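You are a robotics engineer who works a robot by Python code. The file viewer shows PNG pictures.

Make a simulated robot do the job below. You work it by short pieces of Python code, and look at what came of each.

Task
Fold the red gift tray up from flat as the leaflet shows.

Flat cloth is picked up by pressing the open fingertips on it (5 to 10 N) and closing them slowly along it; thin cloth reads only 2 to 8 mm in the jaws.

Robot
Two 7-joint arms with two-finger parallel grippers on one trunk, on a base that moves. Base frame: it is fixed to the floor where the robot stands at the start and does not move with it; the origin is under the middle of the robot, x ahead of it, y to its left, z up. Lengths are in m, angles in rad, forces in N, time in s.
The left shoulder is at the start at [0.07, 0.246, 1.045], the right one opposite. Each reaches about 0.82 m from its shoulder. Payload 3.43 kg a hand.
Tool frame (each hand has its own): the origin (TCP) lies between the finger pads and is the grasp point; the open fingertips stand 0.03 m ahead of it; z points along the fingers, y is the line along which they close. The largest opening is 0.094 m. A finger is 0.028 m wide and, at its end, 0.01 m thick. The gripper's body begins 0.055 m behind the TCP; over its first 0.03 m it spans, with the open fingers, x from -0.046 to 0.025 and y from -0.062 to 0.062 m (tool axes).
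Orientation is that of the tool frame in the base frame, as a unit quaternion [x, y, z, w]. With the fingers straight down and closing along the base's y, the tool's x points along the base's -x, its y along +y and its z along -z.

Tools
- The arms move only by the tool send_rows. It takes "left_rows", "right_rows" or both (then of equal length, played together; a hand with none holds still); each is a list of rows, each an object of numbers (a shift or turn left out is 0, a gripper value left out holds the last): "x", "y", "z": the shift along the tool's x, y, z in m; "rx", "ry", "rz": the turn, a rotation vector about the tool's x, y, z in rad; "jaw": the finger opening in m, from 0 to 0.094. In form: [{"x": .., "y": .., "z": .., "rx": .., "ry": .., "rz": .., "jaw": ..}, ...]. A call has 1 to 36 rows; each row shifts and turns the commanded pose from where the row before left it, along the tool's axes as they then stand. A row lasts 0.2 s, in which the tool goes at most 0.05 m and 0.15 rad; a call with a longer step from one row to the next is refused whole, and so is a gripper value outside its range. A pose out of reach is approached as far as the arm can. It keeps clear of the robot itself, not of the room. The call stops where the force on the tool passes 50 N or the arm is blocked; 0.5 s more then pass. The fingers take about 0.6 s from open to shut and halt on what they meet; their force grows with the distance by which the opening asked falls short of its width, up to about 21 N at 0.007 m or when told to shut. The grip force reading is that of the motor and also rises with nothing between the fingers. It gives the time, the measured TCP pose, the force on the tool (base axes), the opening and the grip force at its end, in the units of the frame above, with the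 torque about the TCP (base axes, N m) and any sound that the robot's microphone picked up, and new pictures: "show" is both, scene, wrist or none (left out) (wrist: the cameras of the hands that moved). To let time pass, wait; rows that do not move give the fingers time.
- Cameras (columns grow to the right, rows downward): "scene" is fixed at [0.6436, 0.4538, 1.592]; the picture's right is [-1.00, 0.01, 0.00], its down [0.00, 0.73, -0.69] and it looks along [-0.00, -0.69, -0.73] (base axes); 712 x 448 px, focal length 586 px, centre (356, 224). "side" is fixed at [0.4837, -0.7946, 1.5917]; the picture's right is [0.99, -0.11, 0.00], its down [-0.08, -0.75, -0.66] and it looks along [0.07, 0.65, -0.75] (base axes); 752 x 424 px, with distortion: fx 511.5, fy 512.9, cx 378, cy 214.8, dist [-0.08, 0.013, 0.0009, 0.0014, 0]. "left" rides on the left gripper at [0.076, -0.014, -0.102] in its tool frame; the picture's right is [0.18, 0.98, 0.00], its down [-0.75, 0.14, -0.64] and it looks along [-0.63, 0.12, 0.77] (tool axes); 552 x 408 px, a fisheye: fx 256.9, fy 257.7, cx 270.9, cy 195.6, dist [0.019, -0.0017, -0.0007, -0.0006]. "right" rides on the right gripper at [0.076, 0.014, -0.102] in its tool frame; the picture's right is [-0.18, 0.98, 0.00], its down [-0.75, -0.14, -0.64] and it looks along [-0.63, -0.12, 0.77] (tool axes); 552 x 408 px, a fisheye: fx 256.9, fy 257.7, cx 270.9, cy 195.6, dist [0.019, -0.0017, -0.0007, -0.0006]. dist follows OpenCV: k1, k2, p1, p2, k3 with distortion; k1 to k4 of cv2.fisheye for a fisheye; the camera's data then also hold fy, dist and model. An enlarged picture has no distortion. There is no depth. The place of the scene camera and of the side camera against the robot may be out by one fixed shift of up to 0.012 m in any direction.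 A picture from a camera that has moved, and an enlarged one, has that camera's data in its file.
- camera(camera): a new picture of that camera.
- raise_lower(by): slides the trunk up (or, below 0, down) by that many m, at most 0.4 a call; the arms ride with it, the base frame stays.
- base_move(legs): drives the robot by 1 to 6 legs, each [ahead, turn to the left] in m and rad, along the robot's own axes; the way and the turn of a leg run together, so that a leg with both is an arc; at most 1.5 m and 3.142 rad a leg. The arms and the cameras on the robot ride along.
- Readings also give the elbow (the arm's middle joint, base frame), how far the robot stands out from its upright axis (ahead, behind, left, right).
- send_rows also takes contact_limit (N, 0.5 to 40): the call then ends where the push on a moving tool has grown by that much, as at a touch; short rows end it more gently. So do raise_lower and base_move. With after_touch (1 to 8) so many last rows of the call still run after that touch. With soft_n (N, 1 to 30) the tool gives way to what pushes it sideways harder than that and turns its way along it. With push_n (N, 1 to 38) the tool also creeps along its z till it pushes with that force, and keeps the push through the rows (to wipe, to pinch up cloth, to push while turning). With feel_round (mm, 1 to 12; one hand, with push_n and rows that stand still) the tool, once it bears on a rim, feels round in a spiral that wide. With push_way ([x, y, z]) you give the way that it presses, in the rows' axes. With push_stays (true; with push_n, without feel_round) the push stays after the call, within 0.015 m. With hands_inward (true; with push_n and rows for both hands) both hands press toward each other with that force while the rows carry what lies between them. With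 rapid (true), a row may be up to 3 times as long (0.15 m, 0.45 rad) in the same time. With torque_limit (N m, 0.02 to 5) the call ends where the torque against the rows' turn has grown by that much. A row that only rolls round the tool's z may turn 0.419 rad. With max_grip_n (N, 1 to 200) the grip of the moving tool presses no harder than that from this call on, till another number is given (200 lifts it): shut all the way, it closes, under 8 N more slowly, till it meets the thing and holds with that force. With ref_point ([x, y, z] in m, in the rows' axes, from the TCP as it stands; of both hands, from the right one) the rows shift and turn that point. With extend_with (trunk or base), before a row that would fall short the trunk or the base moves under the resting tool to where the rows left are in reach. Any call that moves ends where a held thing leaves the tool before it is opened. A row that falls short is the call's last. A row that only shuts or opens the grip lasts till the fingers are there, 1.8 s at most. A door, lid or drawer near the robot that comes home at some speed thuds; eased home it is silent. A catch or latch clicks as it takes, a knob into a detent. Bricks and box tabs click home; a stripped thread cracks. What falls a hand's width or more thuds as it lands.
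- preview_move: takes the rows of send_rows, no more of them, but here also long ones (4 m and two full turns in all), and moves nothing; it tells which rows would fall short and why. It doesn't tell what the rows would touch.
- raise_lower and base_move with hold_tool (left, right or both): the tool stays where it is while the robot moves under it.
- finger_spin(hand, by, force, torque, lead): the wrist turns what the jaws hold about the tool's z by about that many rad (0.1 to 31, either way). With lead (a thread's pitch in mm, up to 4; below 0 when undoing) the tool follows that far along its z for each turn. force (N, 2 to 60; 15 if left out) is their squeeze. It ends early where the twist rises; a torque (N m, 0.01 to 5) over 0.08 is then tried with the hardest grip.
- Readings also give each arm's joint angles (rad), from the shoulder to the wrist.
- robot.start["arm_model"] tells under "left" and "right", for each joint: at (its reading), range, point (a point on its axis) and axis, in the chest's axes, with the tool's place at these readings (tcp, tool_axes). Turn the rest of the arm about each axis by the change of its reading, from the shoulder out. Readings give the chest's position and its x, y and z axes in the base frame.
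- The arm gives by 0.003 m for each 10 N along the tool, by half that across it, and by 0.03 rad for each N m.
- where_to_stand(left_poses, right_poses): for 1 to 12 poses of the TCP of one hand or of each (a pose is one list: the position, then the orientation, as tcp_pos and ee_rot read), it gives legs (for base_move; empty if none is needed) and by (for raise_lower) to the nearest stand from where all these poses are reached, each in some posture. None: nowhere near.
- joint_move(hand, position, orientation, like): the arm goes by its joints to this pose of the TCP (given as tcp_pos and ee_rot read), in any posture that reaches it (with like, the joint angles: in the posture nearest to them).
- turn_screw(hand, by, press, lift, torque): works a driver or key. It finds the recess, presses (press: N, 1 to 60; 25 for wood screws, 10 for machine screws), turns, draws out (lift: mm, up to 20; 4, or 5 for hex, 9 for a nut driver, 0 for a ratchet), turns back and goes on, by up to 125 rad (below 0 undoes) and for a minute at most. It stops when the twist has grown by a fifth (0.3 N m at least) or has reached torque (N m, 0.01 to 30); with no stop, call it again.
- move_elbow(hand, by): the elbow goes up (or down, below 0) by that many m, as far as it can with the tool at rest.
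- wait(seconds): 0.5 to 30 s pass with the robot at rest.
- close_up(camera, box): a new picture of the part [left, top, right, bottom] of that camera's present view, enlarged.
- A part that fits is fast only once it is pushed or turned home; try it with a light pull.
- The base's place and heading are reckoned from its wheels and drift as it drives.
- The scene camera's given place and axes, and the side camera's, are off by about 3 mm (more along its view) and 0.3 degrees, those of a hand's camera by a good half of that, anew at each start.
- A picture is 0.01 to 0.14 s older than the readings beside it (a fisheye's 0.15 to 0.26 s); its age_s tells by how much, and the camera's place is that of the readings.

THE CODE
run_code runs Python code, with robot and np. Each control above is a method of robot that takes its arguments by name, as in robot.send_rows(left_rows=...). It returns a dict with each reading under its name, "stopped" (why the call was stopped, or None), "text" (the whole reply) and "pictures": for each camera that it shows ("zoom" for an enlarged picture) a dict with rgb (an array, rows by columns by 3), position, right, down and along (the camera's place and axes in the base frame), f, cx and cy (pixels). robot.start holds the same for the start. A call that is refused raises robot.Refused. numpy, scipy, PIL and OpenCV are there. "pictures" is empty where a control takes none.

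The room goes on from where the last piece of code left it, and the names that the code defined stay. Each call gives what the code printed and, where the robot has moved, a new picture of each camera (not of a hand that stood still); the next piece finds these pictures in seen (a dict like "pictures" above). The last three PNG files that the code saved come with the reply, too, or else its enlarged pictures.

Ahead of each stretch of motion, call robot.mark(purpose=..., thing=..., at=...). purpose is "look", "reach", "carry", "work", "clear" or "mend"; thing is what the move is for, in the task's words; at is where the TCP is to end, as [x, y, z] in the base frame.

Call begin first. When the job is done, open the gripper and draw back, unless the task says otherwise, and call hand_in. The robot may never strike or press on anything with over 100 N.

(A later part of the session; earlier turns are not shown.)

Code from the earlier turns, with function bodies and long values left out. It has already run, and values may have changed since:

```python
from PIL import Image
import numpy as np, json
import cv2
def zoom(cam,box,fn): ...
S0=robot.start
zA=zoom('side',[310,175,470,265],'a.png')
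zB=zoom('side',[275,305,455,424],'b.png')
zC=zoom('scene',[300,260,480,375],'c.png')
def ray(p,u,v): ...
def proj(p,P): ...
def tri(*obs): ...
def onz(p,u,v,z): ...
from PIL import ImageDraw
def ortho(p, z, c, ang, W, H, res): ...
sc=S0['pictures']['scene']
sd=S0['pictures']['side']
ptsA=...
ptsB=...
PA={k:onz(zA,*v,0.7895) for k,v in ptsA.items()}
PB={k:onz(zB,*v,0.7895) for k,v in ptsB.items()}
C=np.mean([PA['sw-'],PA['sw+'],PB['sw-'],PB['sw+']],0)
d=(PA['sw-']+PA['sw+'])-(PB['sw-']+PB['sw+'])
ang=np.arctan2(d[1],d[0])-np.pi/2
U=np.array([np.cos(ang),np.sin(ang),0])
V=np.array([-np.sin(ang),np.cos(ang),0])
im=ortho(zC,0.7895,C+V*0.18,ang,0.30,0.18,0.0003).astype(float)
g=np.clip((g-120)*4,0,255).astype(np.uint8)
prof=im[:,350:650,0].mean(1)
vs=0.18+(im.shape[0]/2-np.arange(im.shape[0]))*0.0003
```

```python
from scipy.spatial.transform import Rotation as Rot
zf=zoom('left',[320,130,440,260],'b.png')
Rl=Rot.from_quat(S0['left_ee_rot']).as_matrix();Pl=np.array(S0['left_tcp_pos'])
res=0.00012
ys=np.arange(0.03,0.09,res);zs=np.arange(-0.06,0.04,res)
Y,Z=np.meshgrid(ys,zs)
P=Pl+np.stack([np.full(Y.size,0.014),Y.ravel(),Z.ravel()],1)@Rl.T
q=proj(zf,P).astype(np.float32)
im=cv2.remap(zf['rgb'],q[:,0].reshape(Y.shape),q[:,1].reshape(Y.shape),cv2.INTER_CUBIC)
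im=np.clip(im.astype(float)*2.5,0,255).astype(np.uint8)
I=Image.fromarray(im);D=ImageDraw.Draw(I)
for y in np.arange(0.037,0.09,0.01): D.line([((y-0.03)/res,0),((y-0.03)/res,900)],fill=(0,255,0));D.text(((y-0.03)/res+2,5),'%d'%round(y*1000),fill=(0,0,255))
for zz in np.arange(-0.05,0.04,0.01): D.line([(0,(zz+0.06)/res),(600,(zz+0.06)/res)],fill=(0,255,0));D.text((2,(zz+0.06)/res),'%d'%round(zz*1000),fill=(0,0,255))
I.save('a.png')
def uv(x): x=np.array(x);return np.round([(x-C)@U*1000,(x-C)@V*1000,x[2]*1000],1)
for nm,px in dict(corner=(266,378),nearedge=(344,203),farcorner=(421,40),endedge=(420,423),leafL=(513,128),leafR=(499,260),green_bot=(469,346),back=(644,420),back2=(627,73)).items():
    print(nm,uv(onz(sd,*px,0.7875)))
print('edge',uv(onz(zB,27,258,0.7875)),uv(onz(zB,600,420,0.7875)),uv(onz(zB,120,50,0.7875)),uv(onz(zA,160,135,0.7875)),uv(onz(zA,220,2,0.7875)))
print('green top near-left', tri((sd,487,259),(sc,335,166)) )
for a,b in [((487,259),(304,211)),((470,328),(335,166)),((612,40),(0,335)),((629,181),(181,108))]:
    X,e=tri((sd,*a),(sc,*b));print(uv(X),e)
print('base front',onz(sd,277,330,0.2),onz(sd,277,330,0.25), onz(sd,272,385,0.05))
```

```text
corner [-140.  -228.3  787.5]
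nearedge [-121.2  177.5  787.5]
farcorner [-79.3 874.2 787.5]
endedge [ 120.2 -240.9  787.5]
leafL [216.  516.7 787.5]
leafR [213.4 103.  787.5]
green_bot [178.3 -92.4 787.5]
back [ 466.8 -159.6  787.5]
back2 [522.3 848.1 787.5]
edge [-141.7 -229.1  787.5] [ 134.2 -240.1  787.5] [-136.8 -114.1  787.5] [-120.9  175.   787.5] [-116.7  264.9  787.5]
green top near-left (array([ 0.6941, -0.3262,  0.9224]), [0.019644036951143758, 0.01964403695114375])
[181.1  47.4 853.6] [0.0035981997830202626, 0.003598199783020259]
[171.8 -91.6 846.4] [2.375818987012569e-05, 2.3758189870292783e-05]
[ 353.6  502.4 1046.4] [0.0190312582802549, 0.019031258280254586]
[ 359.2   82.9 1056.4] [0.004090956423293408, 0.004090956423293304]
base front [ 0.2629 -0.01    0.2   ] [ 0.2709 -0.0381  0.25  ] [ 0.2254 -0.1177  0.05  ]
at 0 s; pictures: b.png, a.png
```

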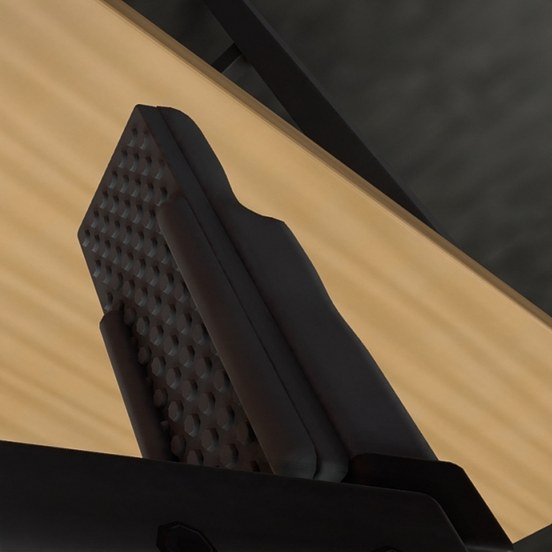

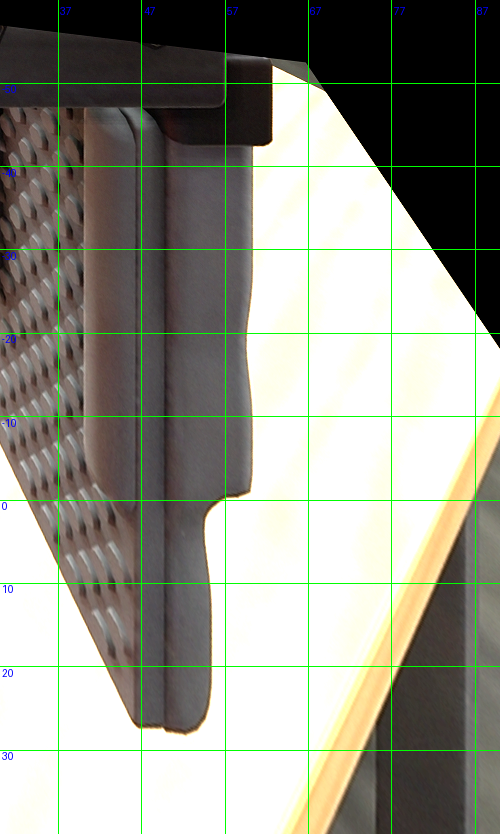

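```python
from scipy.optimize import least_squares
AM=S0['arm_model']
def fk(hand,q,full=False):
    m=AM[hand];R=np.eye(3);t=np.zeros(3);pts=[]
    for i in range(7):
        a=np.array(m['axis'][i]);a=a/np.linalg.norm(a);p=np.array(m['point'][i])
        pts.append(R@p+t)
        Ri=Rot.from_rotvec(a*(q[i]-m['at'][i])).as_matrix()
        t=t+R@(p-Ri@p);R=R@Ri
    T=np.array(m['tool_axes']).T
    if full: return R@np.array(m['tcp'])+t,R@T,pts
    return R@np.array(m['tcp'])+t,R@T
def ik(hand,p,R,q0,w=0.02):
    rg=np.array(AM[hand]['range'])
    def f(q):
        P,Rq=fk(hand,q)
        return np.r_[(P-p)*10,Rot.from_matrix(Rq@R.T).as_rotvec()*3,w*(q-q0)]
    s=least_squares(f,np.clip(q0,rg[:,0]+.03,rg[:,1]-.03),bounds=(rg[:,0]+.02,rg[:,1]-.02))
    return s.x,np.linalg.norm(s.fun[:6])
# tool orientation in box axes: yaw (deg) of the camera side, then lean
def Rbox(yaw=0,tu=0,tv=0):
    # yaw 0: jaws along v, camera toward robot (-u); yaw -90: camera toward +v ; yaw +90: camera toward -v
    # tu: hand body leans toward +u (deg); tv: leans toward +v
    R0=np.array([[-1,0,0],[0,1,0],[0,0,-1.]]).T
    return Rot.from_rotvec([-np.radians(tv),0,0]).as_matrix()@Rot.from_rotvec([0,np.radians(tu),0]).as_matrix()@Rot.from_rotvec([0,0,np.radians(yaw)]).as_matrix()@R0
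print(Rbox(-90)[:,0],Rbox(0,20,0)[:,2],Rbox(0,0,20)[:,2])
def stand(L,phi):
    r=L/phi;return np.array([r*np.sin(phi),r*(1-np.cos(phi))]),phi
poses={'left':[((-.09,.06,.03),(-90,-25,10)),((.09,.06,.03),(-90,3,10)),((0.02,.06,.08),(-90,20,10)),((0,.06,.08),(-90,-20,10)),((0,.21,.03),(0,0,3)),((0,.11,.05),(0,0,0)),((0,.05,.03),(-90,0,15)),((0,.05,.03),(0,0,15))],
'right':[((0,-.06,.03),(90,0,-15)),((0,-.06,.03),(0,0,-15)),((0,-.21,.03),(0,0,-20)),((0,-.11,.05),(0,0,0)),((.05,-.15,.06),(90,0,0)),((-.05,-.15,.06),(90,0,0))]}
for L,phi,h in [(0.16,-26,1.045),(0.16,-26,1.15),(0.20,-27,1.15),(0.12,-25,1.1)]:
    xy,ph=stand(L,np.radians(phi));Rz=Rot.from_rotvec([0,0,ph]).as_matrix();Rb=Rot.from_rotvec([0,0,ang]).as_matrix()
    print('stand',L,phi,h,Rz.T@(C-np.r_[xy,h]))
    for hand in poses:
        q0=np.array(AM[hand]['at'])
        for p,o in poses[hand]:
            P=Rz.T@(C+Rb@np.array(p)-np.r_[xy,h]);R=Rz.T@Rb@Rbox(*o)
            q,e=ik(hand,P,R,q0);print('  ',hand,p,o,np.round(q,2),round(e,3))
```

```text
[-0.  1.  0.] [-0.342   0.     -0.9397] [ 0.     -0.342  -0.9397]
stand 0.16 -26 1.045 [ 0.4526 -0.0302 -0.2555]
   left (-0.09, 0.06, 0.03) (-90, -25, 10) [ 2.22  0.25  0.94  2.36 -1.64 -1.1   1.07] 0.001
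   left (0.09, 0.06, 0.03) (-90, 3, 10) [ 2.03  0.23  0.82  1.47 -0.51 -1.11 -0.36] 0.0
   left (0.02, 0.06, 0.08) (-90, 20, 10) [ 2.06  0.31  0.93  1.54 -0.21 -1.44 -0.27] 0.0
   left (0, 0.06, 0.08) (-90, -20, 10) [ 2.4   0.28  0.82  2.1  -1.21 -0.84  0.4 ] 0.001
   left (0, 0.21, 0.03) (0, 0, 3) [ 2.59  0.14  0.24  2.09 -0.21 -0.64  0.73] 0.001
   left (0, 0.11, 0.05) (0, 0, 0) [ 2.58 -0.11  0.43  1.92 -0.02 -0.78  0.91] 0.0
   left (0, 0.05, 0.03) (-90, 0, 15) [ 2.15  0.34  0.84  1.89 -0.81 -0.84 -0.11] 0.001
   left (0, 0.05, 0.03) (0, 0, 15) [ 2.44 -0.03  0.5   1.89  0.   -0.56  0.77] 0.001
   right (0, -0.06, 0.03) (90, 0, -15) [ 2.52 -0.11  0.24  1.91  0.54 -0.69 -1.54] 0.0
   right (0, -0.06, 0.03) (0, 0, -15) [ 2.57 -0.38  0.09  1.91  1.06 -0.86 -0.26] 0.0
   right (0, -0.21, 0.03) (0, 0, -20) [ 2.44 -0.15 -0.26  1.87  1.13 -1.05 -0.58] 0.0
   right (0, -0.11, 0.05) (0, 0, 0) [ 2.64 -0.38  0.09  1.92  0.66 -0.83  0.04] 0.0
   right (0.05, -0.15, 0.06) (90, 0, 0) [ 2.51 -0.26  0.01  1.72  0.52 -0.93 -1.47] 0.0
   right (-0.05, -0.15, 0.06) (90, 0, 0) [ 2.75 -0.12  0.14  2.14  0.28 -0.7  -1.4 ] 0.0
stand 0.16 -26 1.15 [ 0.4526 -0.0302 -0.3605]
   left (-0.09, 0.06, 0.03) (-90, -25, 10) [ 1.93  0.12  0.78  2.23 -2.   -1.12  1.29] 0.001
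   left (0.09, 0.06, 0.03) (-90, 3, 10) [ 1.83  0.15  0.73  1.36 -0.61 -0.92 -0.45] 0.001
   left (0.02, 0.06, 0.08) (-90, 20, 10) [ 1.88  0.25  0.85  1.48 -0.36 -1.23 -0.4 ] 0.0
   left (0, 0.06, 0.08) (-90, -20, 10) [ 2.11  0.22  0.76  2.04 -1.65 -0.8   0.68] 0.001
   left (0, 0.21, 0.03) (0, 0, 3) [ 2.28  0.03  0.18  2.   -0.28 -0.35  0.64] 0.001
   left (0, 0.11, 0.05) (0, 0, 0) [ 2.31 -0.23  0.34  1.85 -0.09 -0.52  0.83] 0.001
   left (0, 0.05, 0.03) (-90, 0, 15) [ 1.96  0.2   0.7   1.79 -0.99 -0.59 -0.13] 0.001
   left (0, 0.05, 0.03) (0, 0, 15) [ 2.16 -0.12  0.43  1.79 -0.1  -0.34  0.69] 0.001
   right (0, -0.06, 0.03) (90, 0, -15) [ 2.19 -0.06  0.26  1.81  0.33 -0.44 -1.57] 0.001
   right (0, -0.06, 0.03) (0, 0, -15) [ 2.25 -0.38  0.05  1.81  1.14 -0.64 -0.48] 0.0
   right (0, -0.21, 0.03) (0, 0, -20) [ 2.16 -0.09 -0.23  1.77  1.19 -0.85 -0.79] 0.0
   right (0, -0.11, 0.05) (0, 0, 0) [ 2.33 -0.38  0.06  1.84  0.61 -0.56 -0.06] 0.0
   right (0.05, -0.15, 0.06) (90, 0, 0) [ 2.24 -0.24  0.01  1.65  0.42 -0.68 -1.52] 0.0
   right (-0.05, -0.15, 0.06) (90, 0, 0) [ 2.42 -0.12  0.13  2.07  0.11 -0.39 -1.42] 0.0
stand 0.2 -27 1.15 [ 0.4143 -0.0302 -0.3605]
   left (-0.09, 0.06, 0.03) (-90, -25, 10) [ 1.93  0.05  0.8   2.3  -1.98 -1.22  1.46] 0.001
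   left (0.09, 0.06, 0.03) (-90, 3, 10) [ 1.89  0.2   0.72  1.56 -0.74 -0.82 -0.32] 0.001
   left (0.02, 0.06, 0.08) (-90, 20, 10) [ 1.92  0.31  0.85  1.67 -0.45 -1.13 -0.31] 0.0
   left (0, 0.06, 0.08) (-90, -20, 10) [ 2.09  0.25  0.81  2.16 -1.72 -0.92  0.86] 0.001
   left (0, 0.21, 0.03) (0, 0, 3) [ 2.34 -0.02  0.17  2.15 -0.27 -0.22  0.63] 0.001
   left (0, 0.11, 0.05) (0, 0, 0) [ 2.39 -0.28  0.36  2.   -0.06 -0.42  0.84] 0.001
   left (0, 0.05, 0.03) (-90, 0, 15) [ 2.03  0.18  0.66  1.94 -1.16 -0.5   0.07] 0.001
   left (0, 0.05, 0.03) (0, 0, 15) [ 2.23 -0.15  0.44  1.94 -0.11 -0.21  0.71] 0.001
   right (0, -0.06, 0.03) (90, 0, -15) [ 2.23 -0.01  0.31  1.95  0.17 -0.33 -1.5 ] 0.001
   right (0, -0.06, 0.03) (0, 0, -15) [ 2.31 -0.38  0.11  1.95  1.22 -0.56 -0.63] 0.0
   right (0, -0.21, 0.03) (0, 0, -20) [ 2.21 -0.07 -0.2   1.9   1.21 -0.77 -0.91] 0.0
   right (0, -0.11, 0.05) (0, 0, 0) [ 2.4  -0.38  0.12  1.98  0.63 -0.47 -0.13] 0.0
   right (0.05, -0.15, 0.06) (90, 0, 0) [ 2.31 -0.19  0.08  1.81  0.3  -0.57 -1.49] 0.0
   right (-0.05, -0.15, 0.06) (90, 0, 0) [ 2.46 -0.11  0.15  2.2   0.02 -0.3  -1.38] 0.001
stand 0.12 -25 1.1 [ 0.4909 -0.0309 -0.3105]
   left (-0.09, 0.06, 0.03) (-90, -25, 10) [ 2.07  0.21  0.83  2.21 -1.83 -1.02  1.03] 0.001
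   left (0.09, 0.06, 0.03) (-90, 3, 10) [ 1.87  0.12  0.76  1.2  -0.44 -1.1  -0.52] 0.0
   left (0.02, 0.06, 0.08) (-90, 20, 10) [ 1.92  0.2   0.87  1.31 -0.2  -1.44 -0.41] 0.0
   left (0, 0.06, 0.08) (-90, -20, 10) [ 2.27  0.18  0.71  1.95 -1.32 -0.69  0.34] 0.001
   left (0, 0.21, 0.03) (0, 0, 3) [ 2.35  0.11  0.23  1.89 -0.25 -0.59  0.68] 0.001
   left (0, 0.11, 0.05) (0, 0, 0) [ 2.36 -0.15  0.36  1.74 -0.07 -0.74  0.86] 0.0
   left (0, 0.05, 0.03) (-90, 0, 15) [ 2.    0.26  0.79  1.69 -0.79 -0.78 -0.27] 0.001
   left (0, 0.05, 0.03) (0, 0, 15) [ 2.22 -0.06  0.46  1.69 -0.04 -0.55  0.71] 0.001
   right (0, -0.06, 0.03) (90, 0, -15) [ 2.3  -0.15  0.18  1.72  0.59 -0.67 -1.61] 0.0
   right (0, -0.06, 0.03) (0, 0, -15) [ 2.32 -0.38  0.02  1.72  1.06 -0.81 -0.27] 0.0
   right (0, -0.21, 0.03) (0, 0, -20) [ 2.23 -0.13 -0.26  1.68  1.15 -1.   -0.59] 0.0
   right (0, -0.11, 0.05) (0, 0, 0) [ 2.4  -0.38  0.02  1.74  0.63 -0.77  0.04] 0.0
   right (0.05, -0.15, 0.06) (90, 0, 0) [ 2.28 -0.28 -0.06  1.53  0.57 -0.9  -1.49] 0.0
   right (-0.05, -0.15, 0.06) (90, 0, 0) [ 2.51 -0.15  0.1   1.98  0.28 -0.61 -1.45] 0.0
at 0 s; pictures: none, as the robot has not moved
```

```python
from scipy.ndimage import map_coordinates
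def outline():
    E=[]
    for su in(1,-1):
        E.append(((su*135.6,-105),(su*135.6,105),(su,0)))
        for sv in(1,-1):
            E.append(((su*80,sv*177),(su*115,sv*177),(0,sv)))
            E.append(((su*66.5,sv*192),(su*64.2,sv*248),(su,0)))
            E.append(((su*133.5,sv*118),(su*131.6,sv*148),(su,0)))
    for sv in(1,-1): E.append(((-18,sv*251),(18,sv*251),(0,sv)))
    P=[];N=[]
    for a,b,n in E:
        a=np.array(a,float);b=np.array(b,float);k=max(3,int(np.linalg.norm(b-a)/6))
        for t in np.linspace(0,1,k): P.append(a+(b-a)*t);N.append(n)
    return np.array(P)/1000,np.array(N,float)
def redness(rgb):
    r=rgb.astype(float)+4;return (r[...,0]-r[...,1])/(r[...,0]+r[...,1])
def B2W(pose,p):
    p=np.atleast_2d(p);c,s=np.cos(pose[2]),np.sin(pose[2])
    z=p[:,2] if p.shape[1]>2 else 0*p[:,0]
    return np.stack([pose[0]+c*p[:,0]-s*p[:,1],pose[1]+s*p[:,0]+c*p[:,1],pose[3]+z],1)
def fit_flat(pics,pose,fitz=True,sel=None,rng=(0.012,0.006,0.003,0.003)):
    P,N=outline()
    if sel is not None: m=sel(P);P=P[m];N=N[m]
    pose=np.array(pose,float)
    for w in rng:
        obs=[]
        for p in pics:
            rd=redness(p['rgb']);gr=p['rgb'].astype(float).mean(2)
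            ts=np.linspace(-w,w,41)
            for a,n in zip(P,N):
                q=proj(p,B2W(pose,a+ts[:,None]*n))
                if q.min()<2 or q[:,0].max()>rd.shape[1]-3 or q[:,1].max()>rd.shape[0]-3: continue
                v=map_coordinates(rd,[q[:,1],q[:,0]],order=1);g=map_coordinates(gr,[q[:,1],q[:,0]],order=1)
                if v[:4].mean()<0.3 or v[-4:].mean()>0.2: continue
                th=(v[:4].mean()+v[-4:].mean())/2
                i=np.argmax(v<th)
                if i==0: continue
                t=ts[i-1]+(ts[i]-ts[i-1])*(v[i-1]-th)/(v[i-1]-v[i])
                obs.append((p,ray(p,*proj(p,B2W(pose,a+t*n))[0]),a,n))
        O=np.array([o[1][0] for o in obs]);Dd=np.array([o[1][1] for o in obs]);A=np.array([o[2] for o in obs]);Nn=np.array([o[3] for o in obs])
        def f(x):
            ps=np.r_[x[:3],x[3] if fitz else pose[3]]
            X=O+Dd*((ps[3]-0.0005-O[:,2])/Dd[:,2])[:,None]
            c,s=np.cos(ps[2]),np.sin(ps[2]);dx=X[:,0]-ps[0];dy=X[:,1]-ps[1]
            return ((c*dx+s*dy-A[:,0])*Nn[:,0]+(-s*dx+c*dy-A[:,1])*Nn[:,1])*1000
        s=least_squares(f,pose if fitz else pose[:3],loss='cauchy',f_scale=0.7)
        pose[:len(s.x)]=s.x
    return pose,len(obs),float(np.median(abs(s.fun)))
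p0=np.array([C[0],C[1],ang,0.7895])
for nm,ps in dict(side=[zA,zB,sd],scene=[zC,sc],left=[S0['pictures']['left']],right=[S0['pictures']['right']],both=[S0['pictures']['left'],S0['pictures']['right']]).items():
    for fz in (False,True):
        r=fit_flat(ps,p0,fz);print(nm,fz,r[0],np.degrees(r[0][2]).round(2),r[1:])
```

```text
side False [ 0.5476 -0.2598 -0.3466  0.7895] -19.86 (281, 0.4869355385811319)
side True [ 0.547  -0.2628 -0.3466  0.7932] -19.86 (275, 0.42649006203206163)
scene False [ 0.5447 -0.261  -0.3514  0.7895] -20.14 (149, 0.2541551668737846)
scene True [ 0.5448 -0.2626 -0.3505  0.7872] -20.08 (156, 0.19126270259837985)
left False [ 0.5594 -0.266  -0.343   0.7895] -19.65 (74, 0.26014253837923496)
left True [ 0.553  -0.2652 -0.347   0.7977] -19.88 (85, 0.15979510573679856)
right False [ 0.5573 -0.2562 -0.3281  0.7895] -18.8 (45, 0.25397732651769034)
right True [ 0.5543 -0.2628 -0.337   0.7951] -19.31 (59, 0.18611131231366373)
both False [ 0.5548 -0.263  -0.3241  0.7895] -18.57 (66, 0.3311592033196642)
both True [ 0.5527 -0.2642 -0.3453  0.7986] -19.78 (151, 0.39134565093829066)
at 0 s; pictures: none, as the robot has not moved
```

```python
robot.mark(purpose="reach",thing="red gift tray",at=[0.577,-0.289,1.077])
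r=robot.base_move(legs=[[0.15,-0.454]])
print(r['text'])
```

```text
t: 2.4
left_tcp_pos: [0.5748, -0.2873, 1.0781]
left_ee_rot: [0.223, 0.975, 0.0, 0.0]
left_ft_force: [0.2, -0.3, 0.2]
left_moment: [0.02, -0.03, -0.01]
left_grip_width: 0.0938
left_grasp_force: 0.0
left_joint angles: [2.595, -0.218, 0.649, 1.103, 0.384, -1.778, 1.232]
left_elbow: [0.4226, 0.0146, 1.2721]
right_tcp_pos: [0.2492, -0.6102, 1.0674]
right_ee_rot: [0.223, 0.975, 0.0, 0.0]
right_ft_force: [1.0, -0.1, -0.7]
right_moment: [0.03, 0.0, -0.03]
right_grip_width: 0.094
right_grasp_force: 0.0
right_joint angles: [2.96, -0.183, -0.859, 1.885, 0.714, -1.527, -0.475]
right_elbow: [0.1743, -0.2868, 1.3269]
trunk travel left (down, up): [-0.625, 0.215]
robot x, y, heading: [0.1383, -0.0313, -0.451]
stands out: [0.555, 0.272, 0.311, 0.535]
chest position: [0.1416, -0.0336, 1.0442]
chest axes: [[0.9004, -0.4351, 0.0002], [0.4351, 0.9004, -0.0001], [-0.0001, 0.0002, 1.0]]
at 2 s; pictures: scene, right, left, side
```

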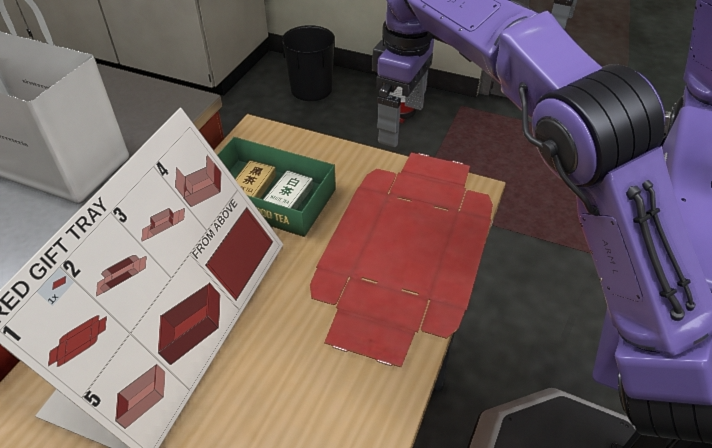

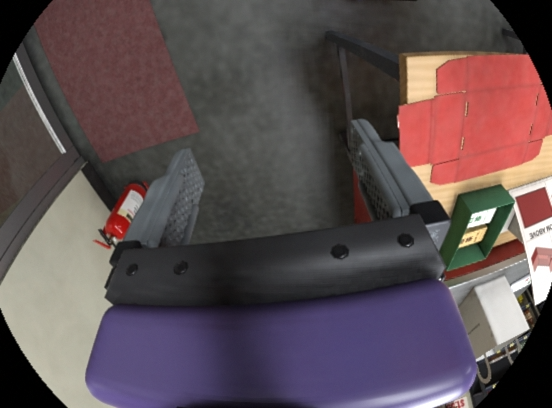

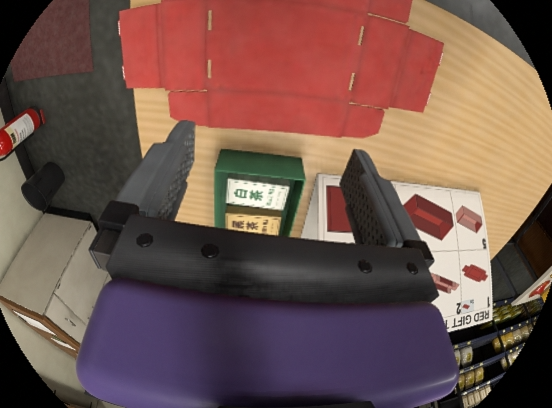

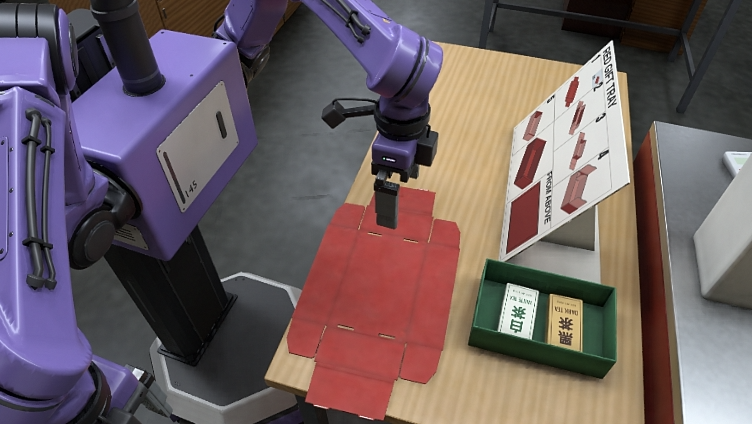

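```python
last=r
p1=np.array([0.553,-0.264,-0.345,0.797])
zl=zoom('left',[100,0,460,160],'b.png')
for nm,ps in dict(left=[seen['left']],zl=[zl],right=[seen['right']],both=[seen['left'],seen['right']]).items():
    for fz in (False,True):
        q=fit_flat(ps,p1,fz);print(nm,fz,q[0],np.degrees(q[0][2]).round(2),q[1:])
for nm in('scene','side'):
    q=fit_flat([seen[nm]],p0,False);print(nm,q)
zh=zoom('side',[310,30,470,240],'a.png')
Rl=Rot.from_quat(last['left_ee_rot']).as_matrix();Pl=np.array(last['left_tcp_pos'])-np.array([0.007,-0.002,0.008])
I=Image.fromarray(zh['rgb']).resize((1504,842));D=ImageDraw.Draw(I)
for zz in (0.03,0,-0.055,-0.085,-0.135,-0.19,-0.24):
    q=proj(zh,Pl+np.array([[x,0,zz] for x in(-0.05,0,0.05,0.1)])@Rl.T)*2
    for a in q: D.ellipse([a[0]-3,a[1]-3,a[0]+3,a[1]+3],fill=(0,255,0))
I.save('a.png')
```

```text
left False [ 0.5512 -0.2632 -0.3482  0.797 ] -19.95 (102, 0.2856816708314419)
left True [ 0.5514 -0.263  -0.3484  0.7964] -19.96 (103, 0.22470198062868318)
zl False [ 0.552  -0.2626 -0.3485  0.797 ] -19.97 (155, 0.17185238803249514)
zl True [ 0.552  -0.2626 -0.3485  0.7971] -19.97 (155, 0.1827668907375679)
right False [ 0.5564 -0.2577 -0.3462  0.797 ] -19.84 (72, 0.27030027873098383)
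right True [ 0.5547 -0.2585 -0.3447  0.7988] -19.75 (61, 0.20577749601365103)
both False [ 0.5535 -0.2641 -0.3415  0.797 ] -19.56 (122, 0.42116061790544584)
both True [ 0.5499 -0.2611 -0.345   0.8019] -19.76 (89, 0.43425273784458707)
scene (array([ 0.5448, -0.2609, -0.3515,  0.7895]), 109, 0.19432635599730963)
side (array([ 0.5474, -0.2594, -0.3457,  0.7895]), 138, 0.2773342526319472)
at 2 s; pictures: b.png, a.png
```

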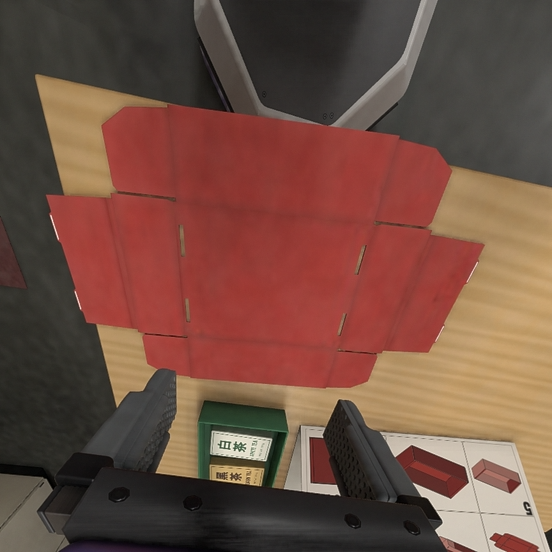

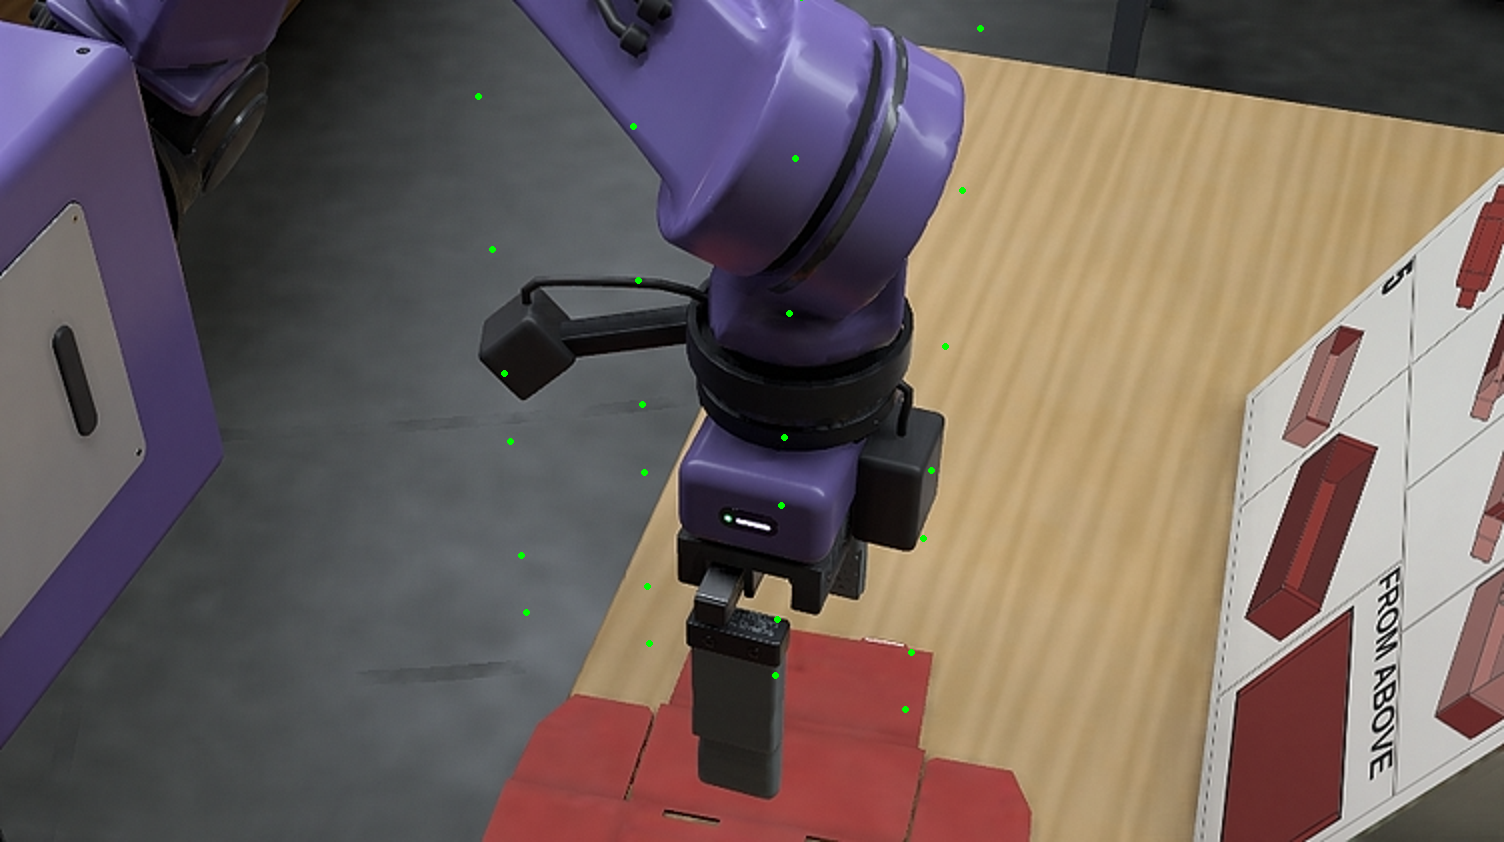

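```python
from scipy.interpolate import CubicSpline, PchipInterpolator
from scipy.spatial.transform import RotationSpline, Slerp
print(last['left_tcp_pos'],last['left_ee_rot'],type(last['left_tcp_pos']))
BP=np.array([0.552,-0.2625,-0.348,0.797])   # blank pose: x,y,yaw,z of top face
def RB(): return Rot.from_rotvec([0,0,BP[2]]).as_matrix()
def W(p): return np.array([BP[0],BP[1],BP[3]])+RB()@(np.array(p,float)/1000)
def Bx(P): return RB().T@(np.array(P,float)-np.array([BP[0],BP[1],BP[3]]))*1000
def pose(pt,o,ref=(0,0,30)):
    # tool point ref (mm, tool axes) at box point pt (mm)
    R=RB()@Rbox(*o);return (W(pt)-R@(np.array(ref,float)/1000),R)
def cur(h): return (np.array(last[h+'_tcp_pos'],float),Rot.from_quat(last[h+'_ee_rot']).as_matrix())
def torows(st,ps,jaws=None):
    rows=[];p,R=st
    for i,(q,Q) in enumerate(ps):
        t=R.T@(q-p);w=Rot.from_matrix(R.T@Q).as_rotvec()
        d=dict(x=t[0],y=t[1],z=t[2],rx=w[0],ry=w[1],rz=w[2]);d={k:float(v) for k,v in d.items()}
        if jaws is not None and jaws[i] is not None: d['jaw']=float(np.clip(jaws[i],0,0.094))
        rows.append(d);p,R=q,Q
    return rows
def flow(wps,n,ease=True):
    # smooth path through poses, n rows
    P=np.array([w[0] for w in wps]);Rs=Rot.from_matrix(np.array([w[1] for w in wps]))
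    d=[max(np.linalg.norm(P[i+1]-P[i]),(Rs[i].inv()*Rs[i+1]).magnitude()/3,1e-4) for i in range(len(P)-1)]
    s=np.r_[0,np.cumsum(d)];s/=s[-1]
    t=np.arange(1,n+1)/n
    if ease: t=0.35*t+0.65*(3*t**2-2*t**3)
    t=np.clip(t,0,1)
    pp=PchipInterpolator(s,P)(t);rr=Slerp(s,Rs)(t).as_matrix()
    return list(zip(pp,rr))
def show(r,hands=('left','right')):
    print('t',r['t'],'stopped:',r['stopped'])
    for h in hands:
        p,R=cur(h);Rb=RB().T@R
        print(h,'tcp',Bx(p).round(1),'tip',Bx(p+R[:,2]*0.03).round(1),'z',Rb[:,2].round(3),'y',Rb[:,1].round(3),'F',(RB().T@np.array(r[h+'_ft_force'])).round(1),'jaw',r[h+'_grip_width'],'g',r[h+'_grasp_force'])
    ex=[l for l in r['text'].split('\n') if not l.startswith(('t:','left_','right_','trunk','robot x','stands','chest'))]
    if ex: print(ex)
def send(**k):
    global last
    r=robot.send_rows(**k);last=r;show(r);return r
def mark(purpose,thing,ps): robot.mark(purpose=purpose,thing=thing,at=[float(x) for x in (ps[0] if isinstance(ps,tuple) else ps)])
PADm=(0,-47,30);PADp=(0,47,30)
Rh=pose((0,-55,22),(0,0,-15))
Lh=pose((-150,65,25),(-90,-28,0),PADm)
n=18
Rp=flow([cur('right'),pose((-45,-170,150),(0,0,-10)),Rh],n)
Lp=flow([cur('left'),pose((-125,75,130),(-60,-15,0),PADm),Lh],n)
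rr=torows(cur('right'),Rp,list(np.linspace(0.09,0,n-3))+[0]*3);lr=torows(cur('left'),Lp)
print(max(np.linalg.norm([a['x'],a['y'],a['z']]) for a in rr+lr),max(np.linalg.norm([a['rx'],a['ry'],a['rz']]) for a in rr+lr))
pv=robot.preview_move(left_rows=lr,right_rows=rr);print(pv['text'])
```

```text
[0.5748, -0.2873, 1.0781] [0.223, 0.975, 0.0, 0.0] <class 'list'>
0.03364776290024292 0.11360730798685592
right hand would fall short: row 5, 6, 7, 8, 9, 10, 11, 12 (row 5: the arm would meet the robot's body; short by 0.012 m and 0.0 rad; another posture of the arm reaches the last pose; with extend_with the robot looks for a place from which the rows are in reach)
at 2 s; pictures: scene, side
```

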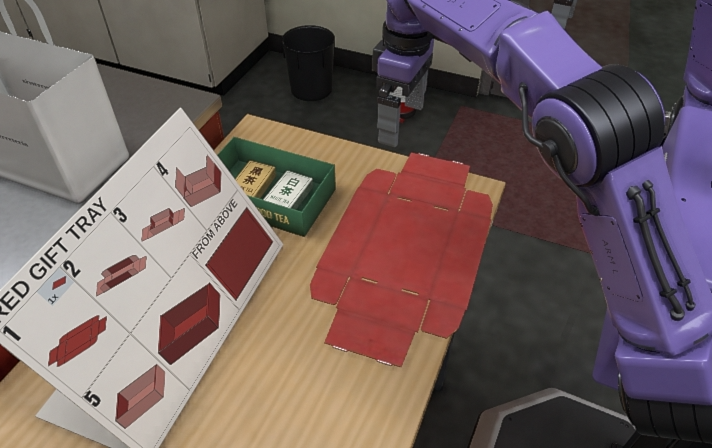

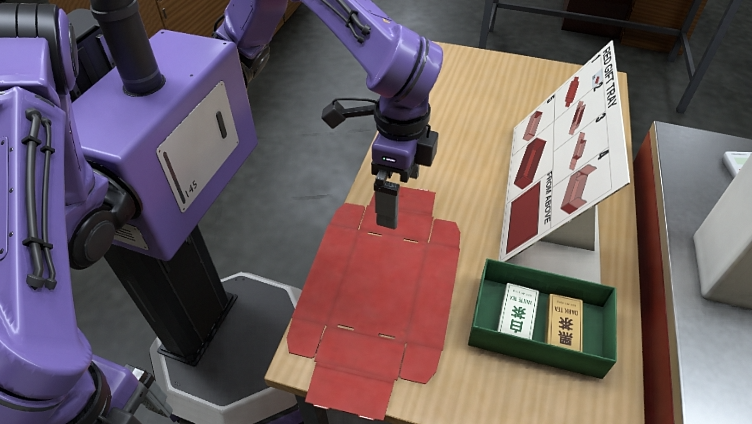

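```python
print(Bx(cur('right')[0]),Bx(cur('left')[0]))
for mid in [(-30,-300,150),(0,-250,120),(-60,-330,100)]:
    Rp=flow([cur('right'),pose(mid,(0,0,-10)),Rh],n)
    rr=torows(cur('right'),Rp,list(np.linspace(0.09,0,n-3))+[0]*3)
    print(mid,robot.preview_move(right_rows=rr)['text'])
    print(mid,robot.preview_move(left_rows=lr,right_rows=rr)['text'])
```

```text
[-166.0771 -430.1181  270.4   ] [ 29.8905 -15.5382 281.1   ]
(-30, -300, 150) every row is in reach
(-30, -300, 150) every row is in reach
(0, -250, 120) every row is in reach
(0, -250, 120) every row is in reach
(-60, -330, 100) every row is in reach
(-60, -330, 100) every row is in reach
at 2 s; pictures: scene, side
```

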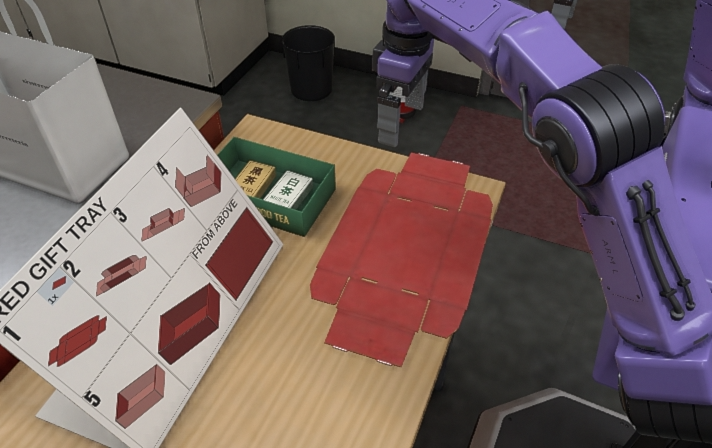

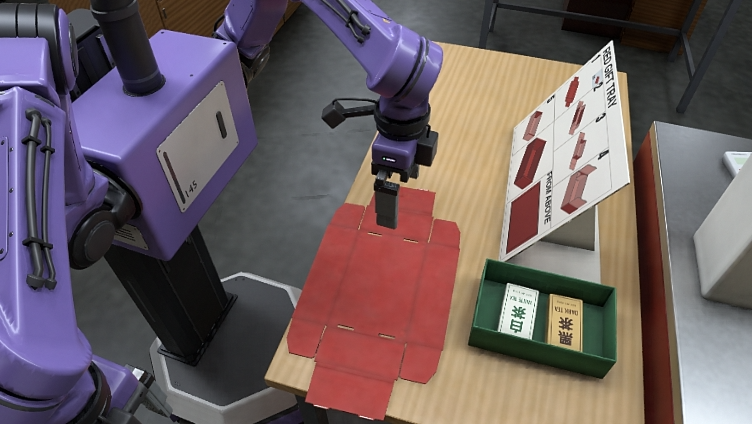

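```python
def wallpose(side,th,r,al,v=65,off=1.5,jaw=94):
    # side -1 near, +1 far; th wall angle; r radius of pad's tip edge; al lean outward
    t=np.radians(th);s=r*np.cos(t)+off*np.sin(t);z=-1.5+r*np.sin(t)-off*np.cos(t)
    return pose((side*(71.5+s),v,z),(-90,side*al,0),(0,side*jaw/2,30))
keys=[Lh,wallpose(-1,-8,61,28),wallpose(-1,30,56,28),wallpose(-1,70,48,22),wallpose(-1,125,45,10),pose((-60,65,80),(-90,-5,0),PADm),pose((140,65,80),(-90,3,0),PADp),wallpose(1,0,66,3),wallpose(1,40,60,22),wallpose(1,80,48,20),wallpose(1,125,45,10)]
Rhold=pose((0,-55,3),(0,0,-15))
Lk=[cur('left'),pose((-125,75,130),(-60,-15,0),PADm)]+keys
Rk=[pose((-30,-300,150),(0,0,-10)),pose((-10,-150,80),(0,0,-13)),Rh]+[Rhold]*(len(Lk)-3)
print(robot.preview_move(left_rows=torows(cur('left'),Lk),right_rows=torows(cur('right'),Rk,[0]*len(Rk)))['text'])
```

```text
every row is in reach
at 2 s; pictures: scene, side
```

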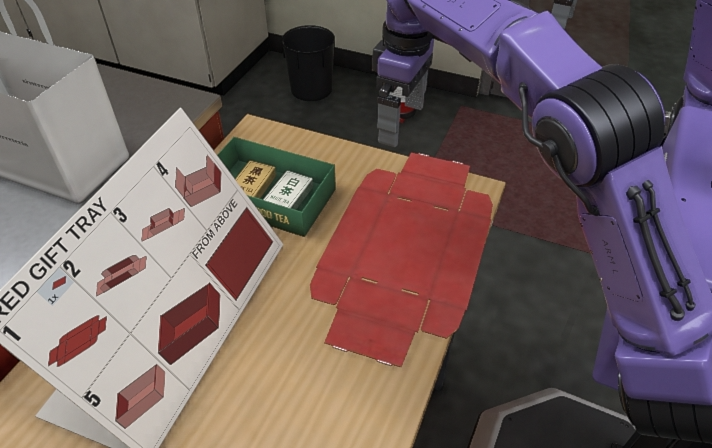

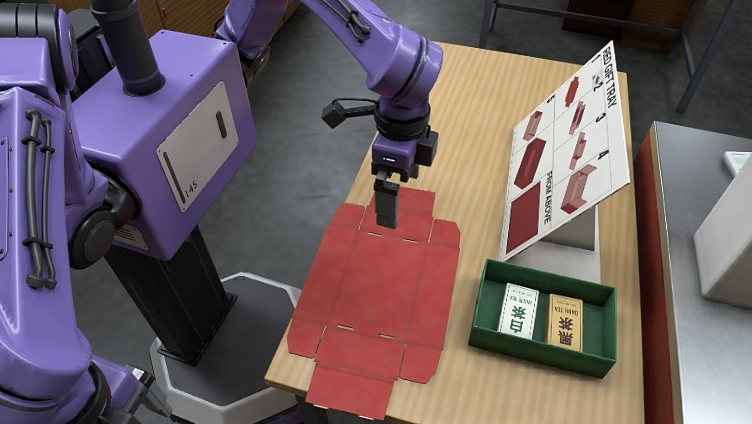

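```python
Rh=pose((0,-55,14),(0,0,-15))
Lh=pose((-150,65,12),(-90,-28,0),PADm)
n=20
Rp=flow([cur('right'),pose((-30,-290,150),(0,0,-10)),Rh],n)
Lp=flow([cur('left'),pose((-115,70,130),(-60,-15,0),PADm),Lh],n)
rr=torows(cur('right'),Rp,list(np.linspace(0.09,0,n-4))+[0]*4);lr=torows(cur('left'),Lp)
pv=robot.preview_move(left_rows=lr,right_rows=rr);print(pv['text'])
if 'every row' in pv['text']:
    mark('reach','red gift tray',Rh)
    r=send(left_rows=lr,right_rows=rr)
```

```text
every row is in reach
t 6.9 stopped: None
left tcp [-121.9   66.1   61.3] tip [-108.    65.9   34.8] z [ 0.466 -0.005 -0.885] y [0.885 0.001 0.466] F [-0.1  0.6 -0.2] jaw 0.0938 g 0.1
right tcp [  0.4 -61.   46.3] tip [  0.4 -53.3  17.3] z [-0.001  0.257 -0.966] y [0.001 0.966 0.257] F [-0.5 -1.  -0.9] jaw 0.0 g 15.9
["left joints allow a turn about the tool's z of: [4.014, -2.269]", "right joints allow a turn about the tool's z of: [0.349, -4.363]"]
at 7 s; pictures: scene, right, left, side
```

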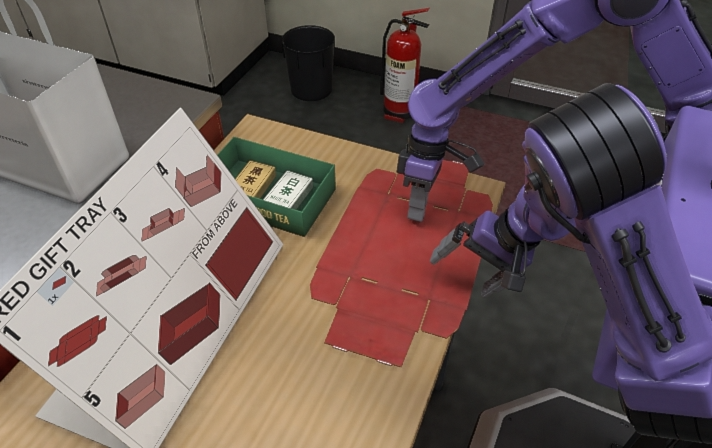

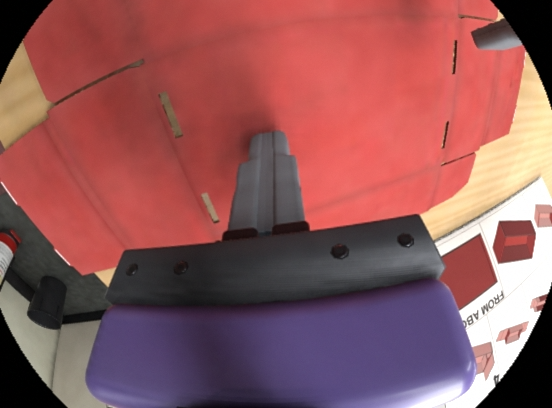

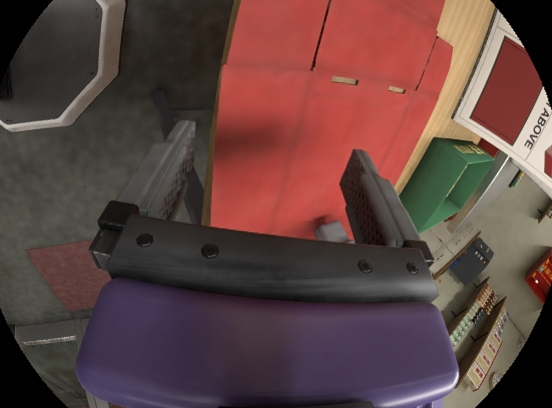

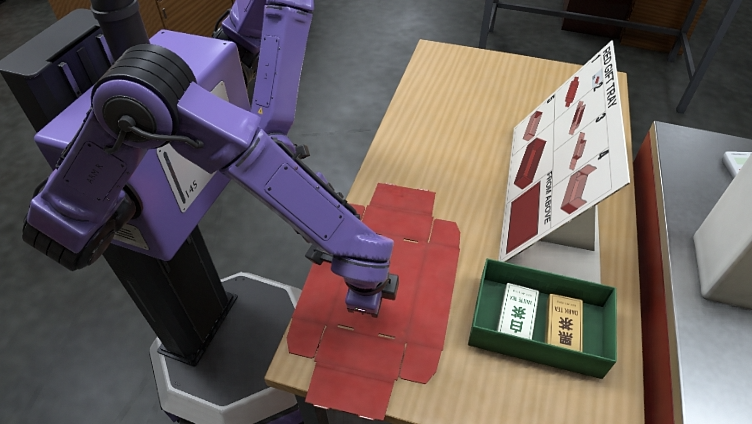

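```python
def boxmodel(sw=(0,0),ear=((0,0),(0,0)),end=((0,0,0),(0,0,0))):
    # polygons (mm, box axes, inner face). sw: near, far; ear[side][end] ; end[-v,+v]: (outer, rim, inner)
    polys={'base':np.array([[-71.5,-113,0],[71.5,-113,0],[71.5,113,0],[-71.5,113,0.]])}
    for i,su in enumerate((-1,1)):
        t=np.radians(sw[i]);d=np.array([su*np.cos(t),0,np.sin(t)]);nn=np.array([-su*np.sin(t),0,np.cos(t)]);o=np.array([su*71.5,0,-1.5]);ev=np.array([0,1.,0])
        polys['sw%d'%i]=np.array([o+d*a+ev*b+nn*1.5 for a,b in((0,-112),(64,-112),(64,112),(0,112))])
        for j,sv in enumerate((-1,1)):
            e=np.radians(ear[i][j]);de=sv*ev*np.cos(e)+nn*np.sin(e);ne=-sv*ev*np.sin(e)+nn*np.cos(e)
            polys['ear%d%d'%(i,j)]=np.array([o+sv*112*ev+d*a+de*b+ne*1.5 for a,b in((3,0),(62,0),(59.5,39),(46,65),(6,65),(3,62))])
    for j,sv in enumerate((-1,1)):
        o=np.array([0,sv*113,-1.5]);eu=np.array([1.,0,0]);t=0
        for nm,L,w0,w1,a in zip(('out','rim','in'),(67,7,64),(71.3,67,66.8),(71.3,66.8,64),end[j]):
            t+=np.radians(a);d=np.array([0,sv*np.cos(t),np.sin(t)]);nn=np.array([0,-sv*np.sin(t),np.cos(t)])
            polys[nm+str(j)]=np.array([o-w0*eu,o+w0*eu,o+w1*eu+L*d,o-w1*eu+L*d])+nn*1.5;o=o+L*d
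        for su in(-1,1): polys['slot%d%d'%(j,su)]=np.array([[su*22.3,sv*105.5,0],[su*51.8,sv*105.5,0],[su*51.8,sv*111,0],[su*22.3,sv*111,0]])
    return polys
SH={'scene':np.array([0.552-0.5448,-0.2625+0.2609,0.0075]),'side':np.array([0.552-0.5474,-0.2625+0.2594,0.0075])}
def fixcam(p):
    p=dict(p)
    for nm in SH:
        if np.linalg.norm(np.array(p['position'])-S0['pictures'][nm]['position'])<1e-4: p['position']=np.array(p['position'])+SH[nm]
    return p
def overlay(p,polys,fn,sc_=2):
    p=fixcam(p)
    I=Image.fromarray(p['rgb']);I=I.resize((I.width*sc_,I.height*sc_),Image.BICUBIC);D=ImageDraw.Draw(I)
    for k,P in polys.items():
        pts=np.concatenate([np.linspace(P[i],P[(i+1)%len(P)],12) for i in range(len(P))])
        Pw=np.array([W(x) for x in pts]);q=(proj(p,Pw)+0.5)*sc_-0.5
        if ((Pw-p['position'])@p['along']).min()<0.005: continue
        D.line([tuple(a) for a in q],fill=(0,255,255),width=1)
    I.save(fn)
overlay(seen['left'],boxmodel(),'a.png');overlay(seen['right'],boxmodel(),'b.png')
print(last['left_joint angles'],last['right_joint angles'])
```

```text
[2.611, 0.016, 0.949, 2.365, -1.257, -0.939, 0.897] [2.567, -0.208, 0.176, 1.855, 0.74, -0.826, -0.03]
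at 7 s; pictures: a.png, b.png
```

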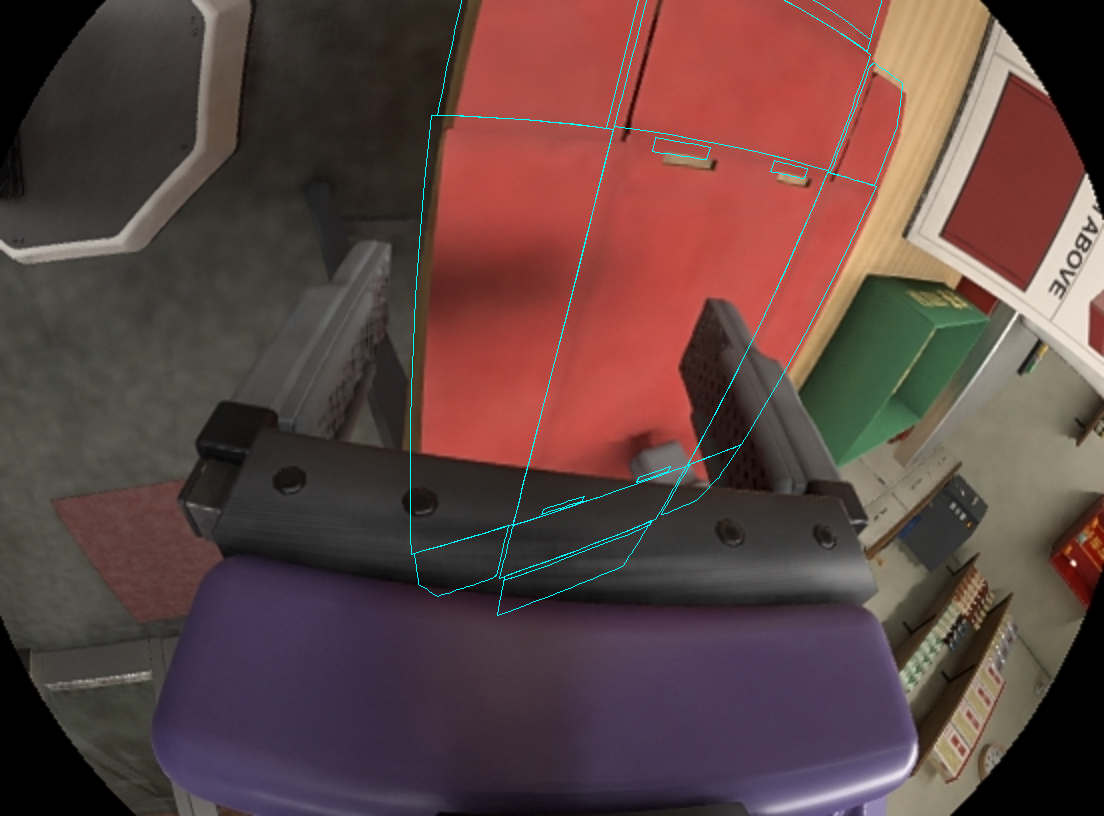

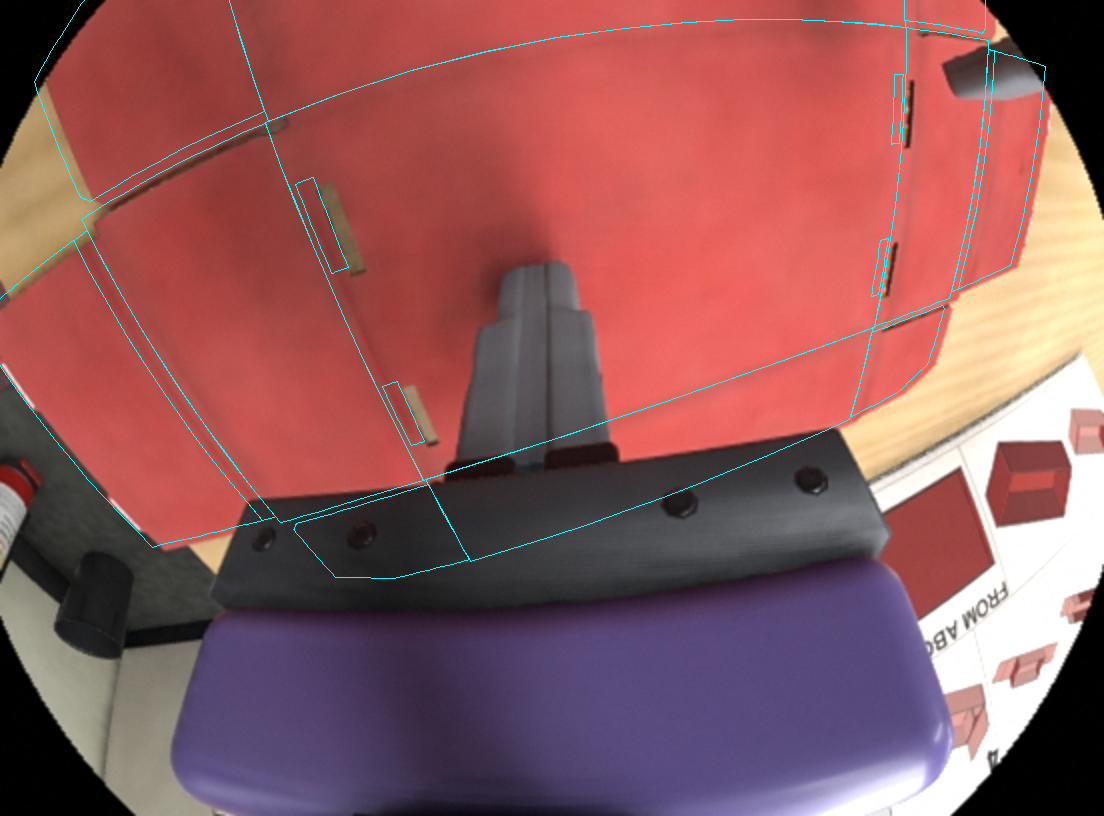

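```python
pl=robot.camera(camera='left')['pictures']['left'];pr=robot.camera(camera='right')['pictures']['right']
print(pl['position'],seen['left']['position'],pr['position'],seen['right']['position'])
print(np.abs(pl['rgb'].astype(int)-seen['left']['rgb']).mean(),np.abs(pr['rgb'].astype(int)-seen['right']['rgb']).mean())
zl=zoom('left',[200,20,460,200],'a.png');zr=zoom('right',[100,30,260,240],'b.png');zr2=zoom('right',[400,0,530,200],'c.png')
for nm,ps in dict(left=[pl],right=[pr],zl=[zl]).items():
    for fz in (False,True):
        q=fit_flat(ps,BP,fz);print(nm,fz,Bx(q[0][[0,1,3]]),np.degrees(q[0][2]-BP[2]).round(2),q[1:])
```

```text
[ 0.4295 -0.0675  0.9411] [ 0.4295 -0.0675  0.9411] [ 0.4566 -0.3062  0.9444] [ 0.4566 -0.3062  0.9444]
5.089361620251966 11.064387077294686
left False [ 4.4491 -1.4581  0.    ] -1.28 (57, 1.0281978168848738)
left True [ 3.496  -3.263   1.8937] -0.5 (34, 0.17029989774567517)
right False [ 3.2715 12.4178  0.    ] -0.14 (34, 0.26961629816794896)
right True [1.4311 5.6139 3.0706] 0.21 (34, 0.2899207483055555)
zl False [ 9.7535 -3.5743  0.    ] -0.02 (41, 0.06390048685278593)
zl True [ 4.1598 -3.8429  2.398 ] -0.26 (66, 0.1279193860936889)
at 7 s; pictures: a.png, b.png, c.png
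```

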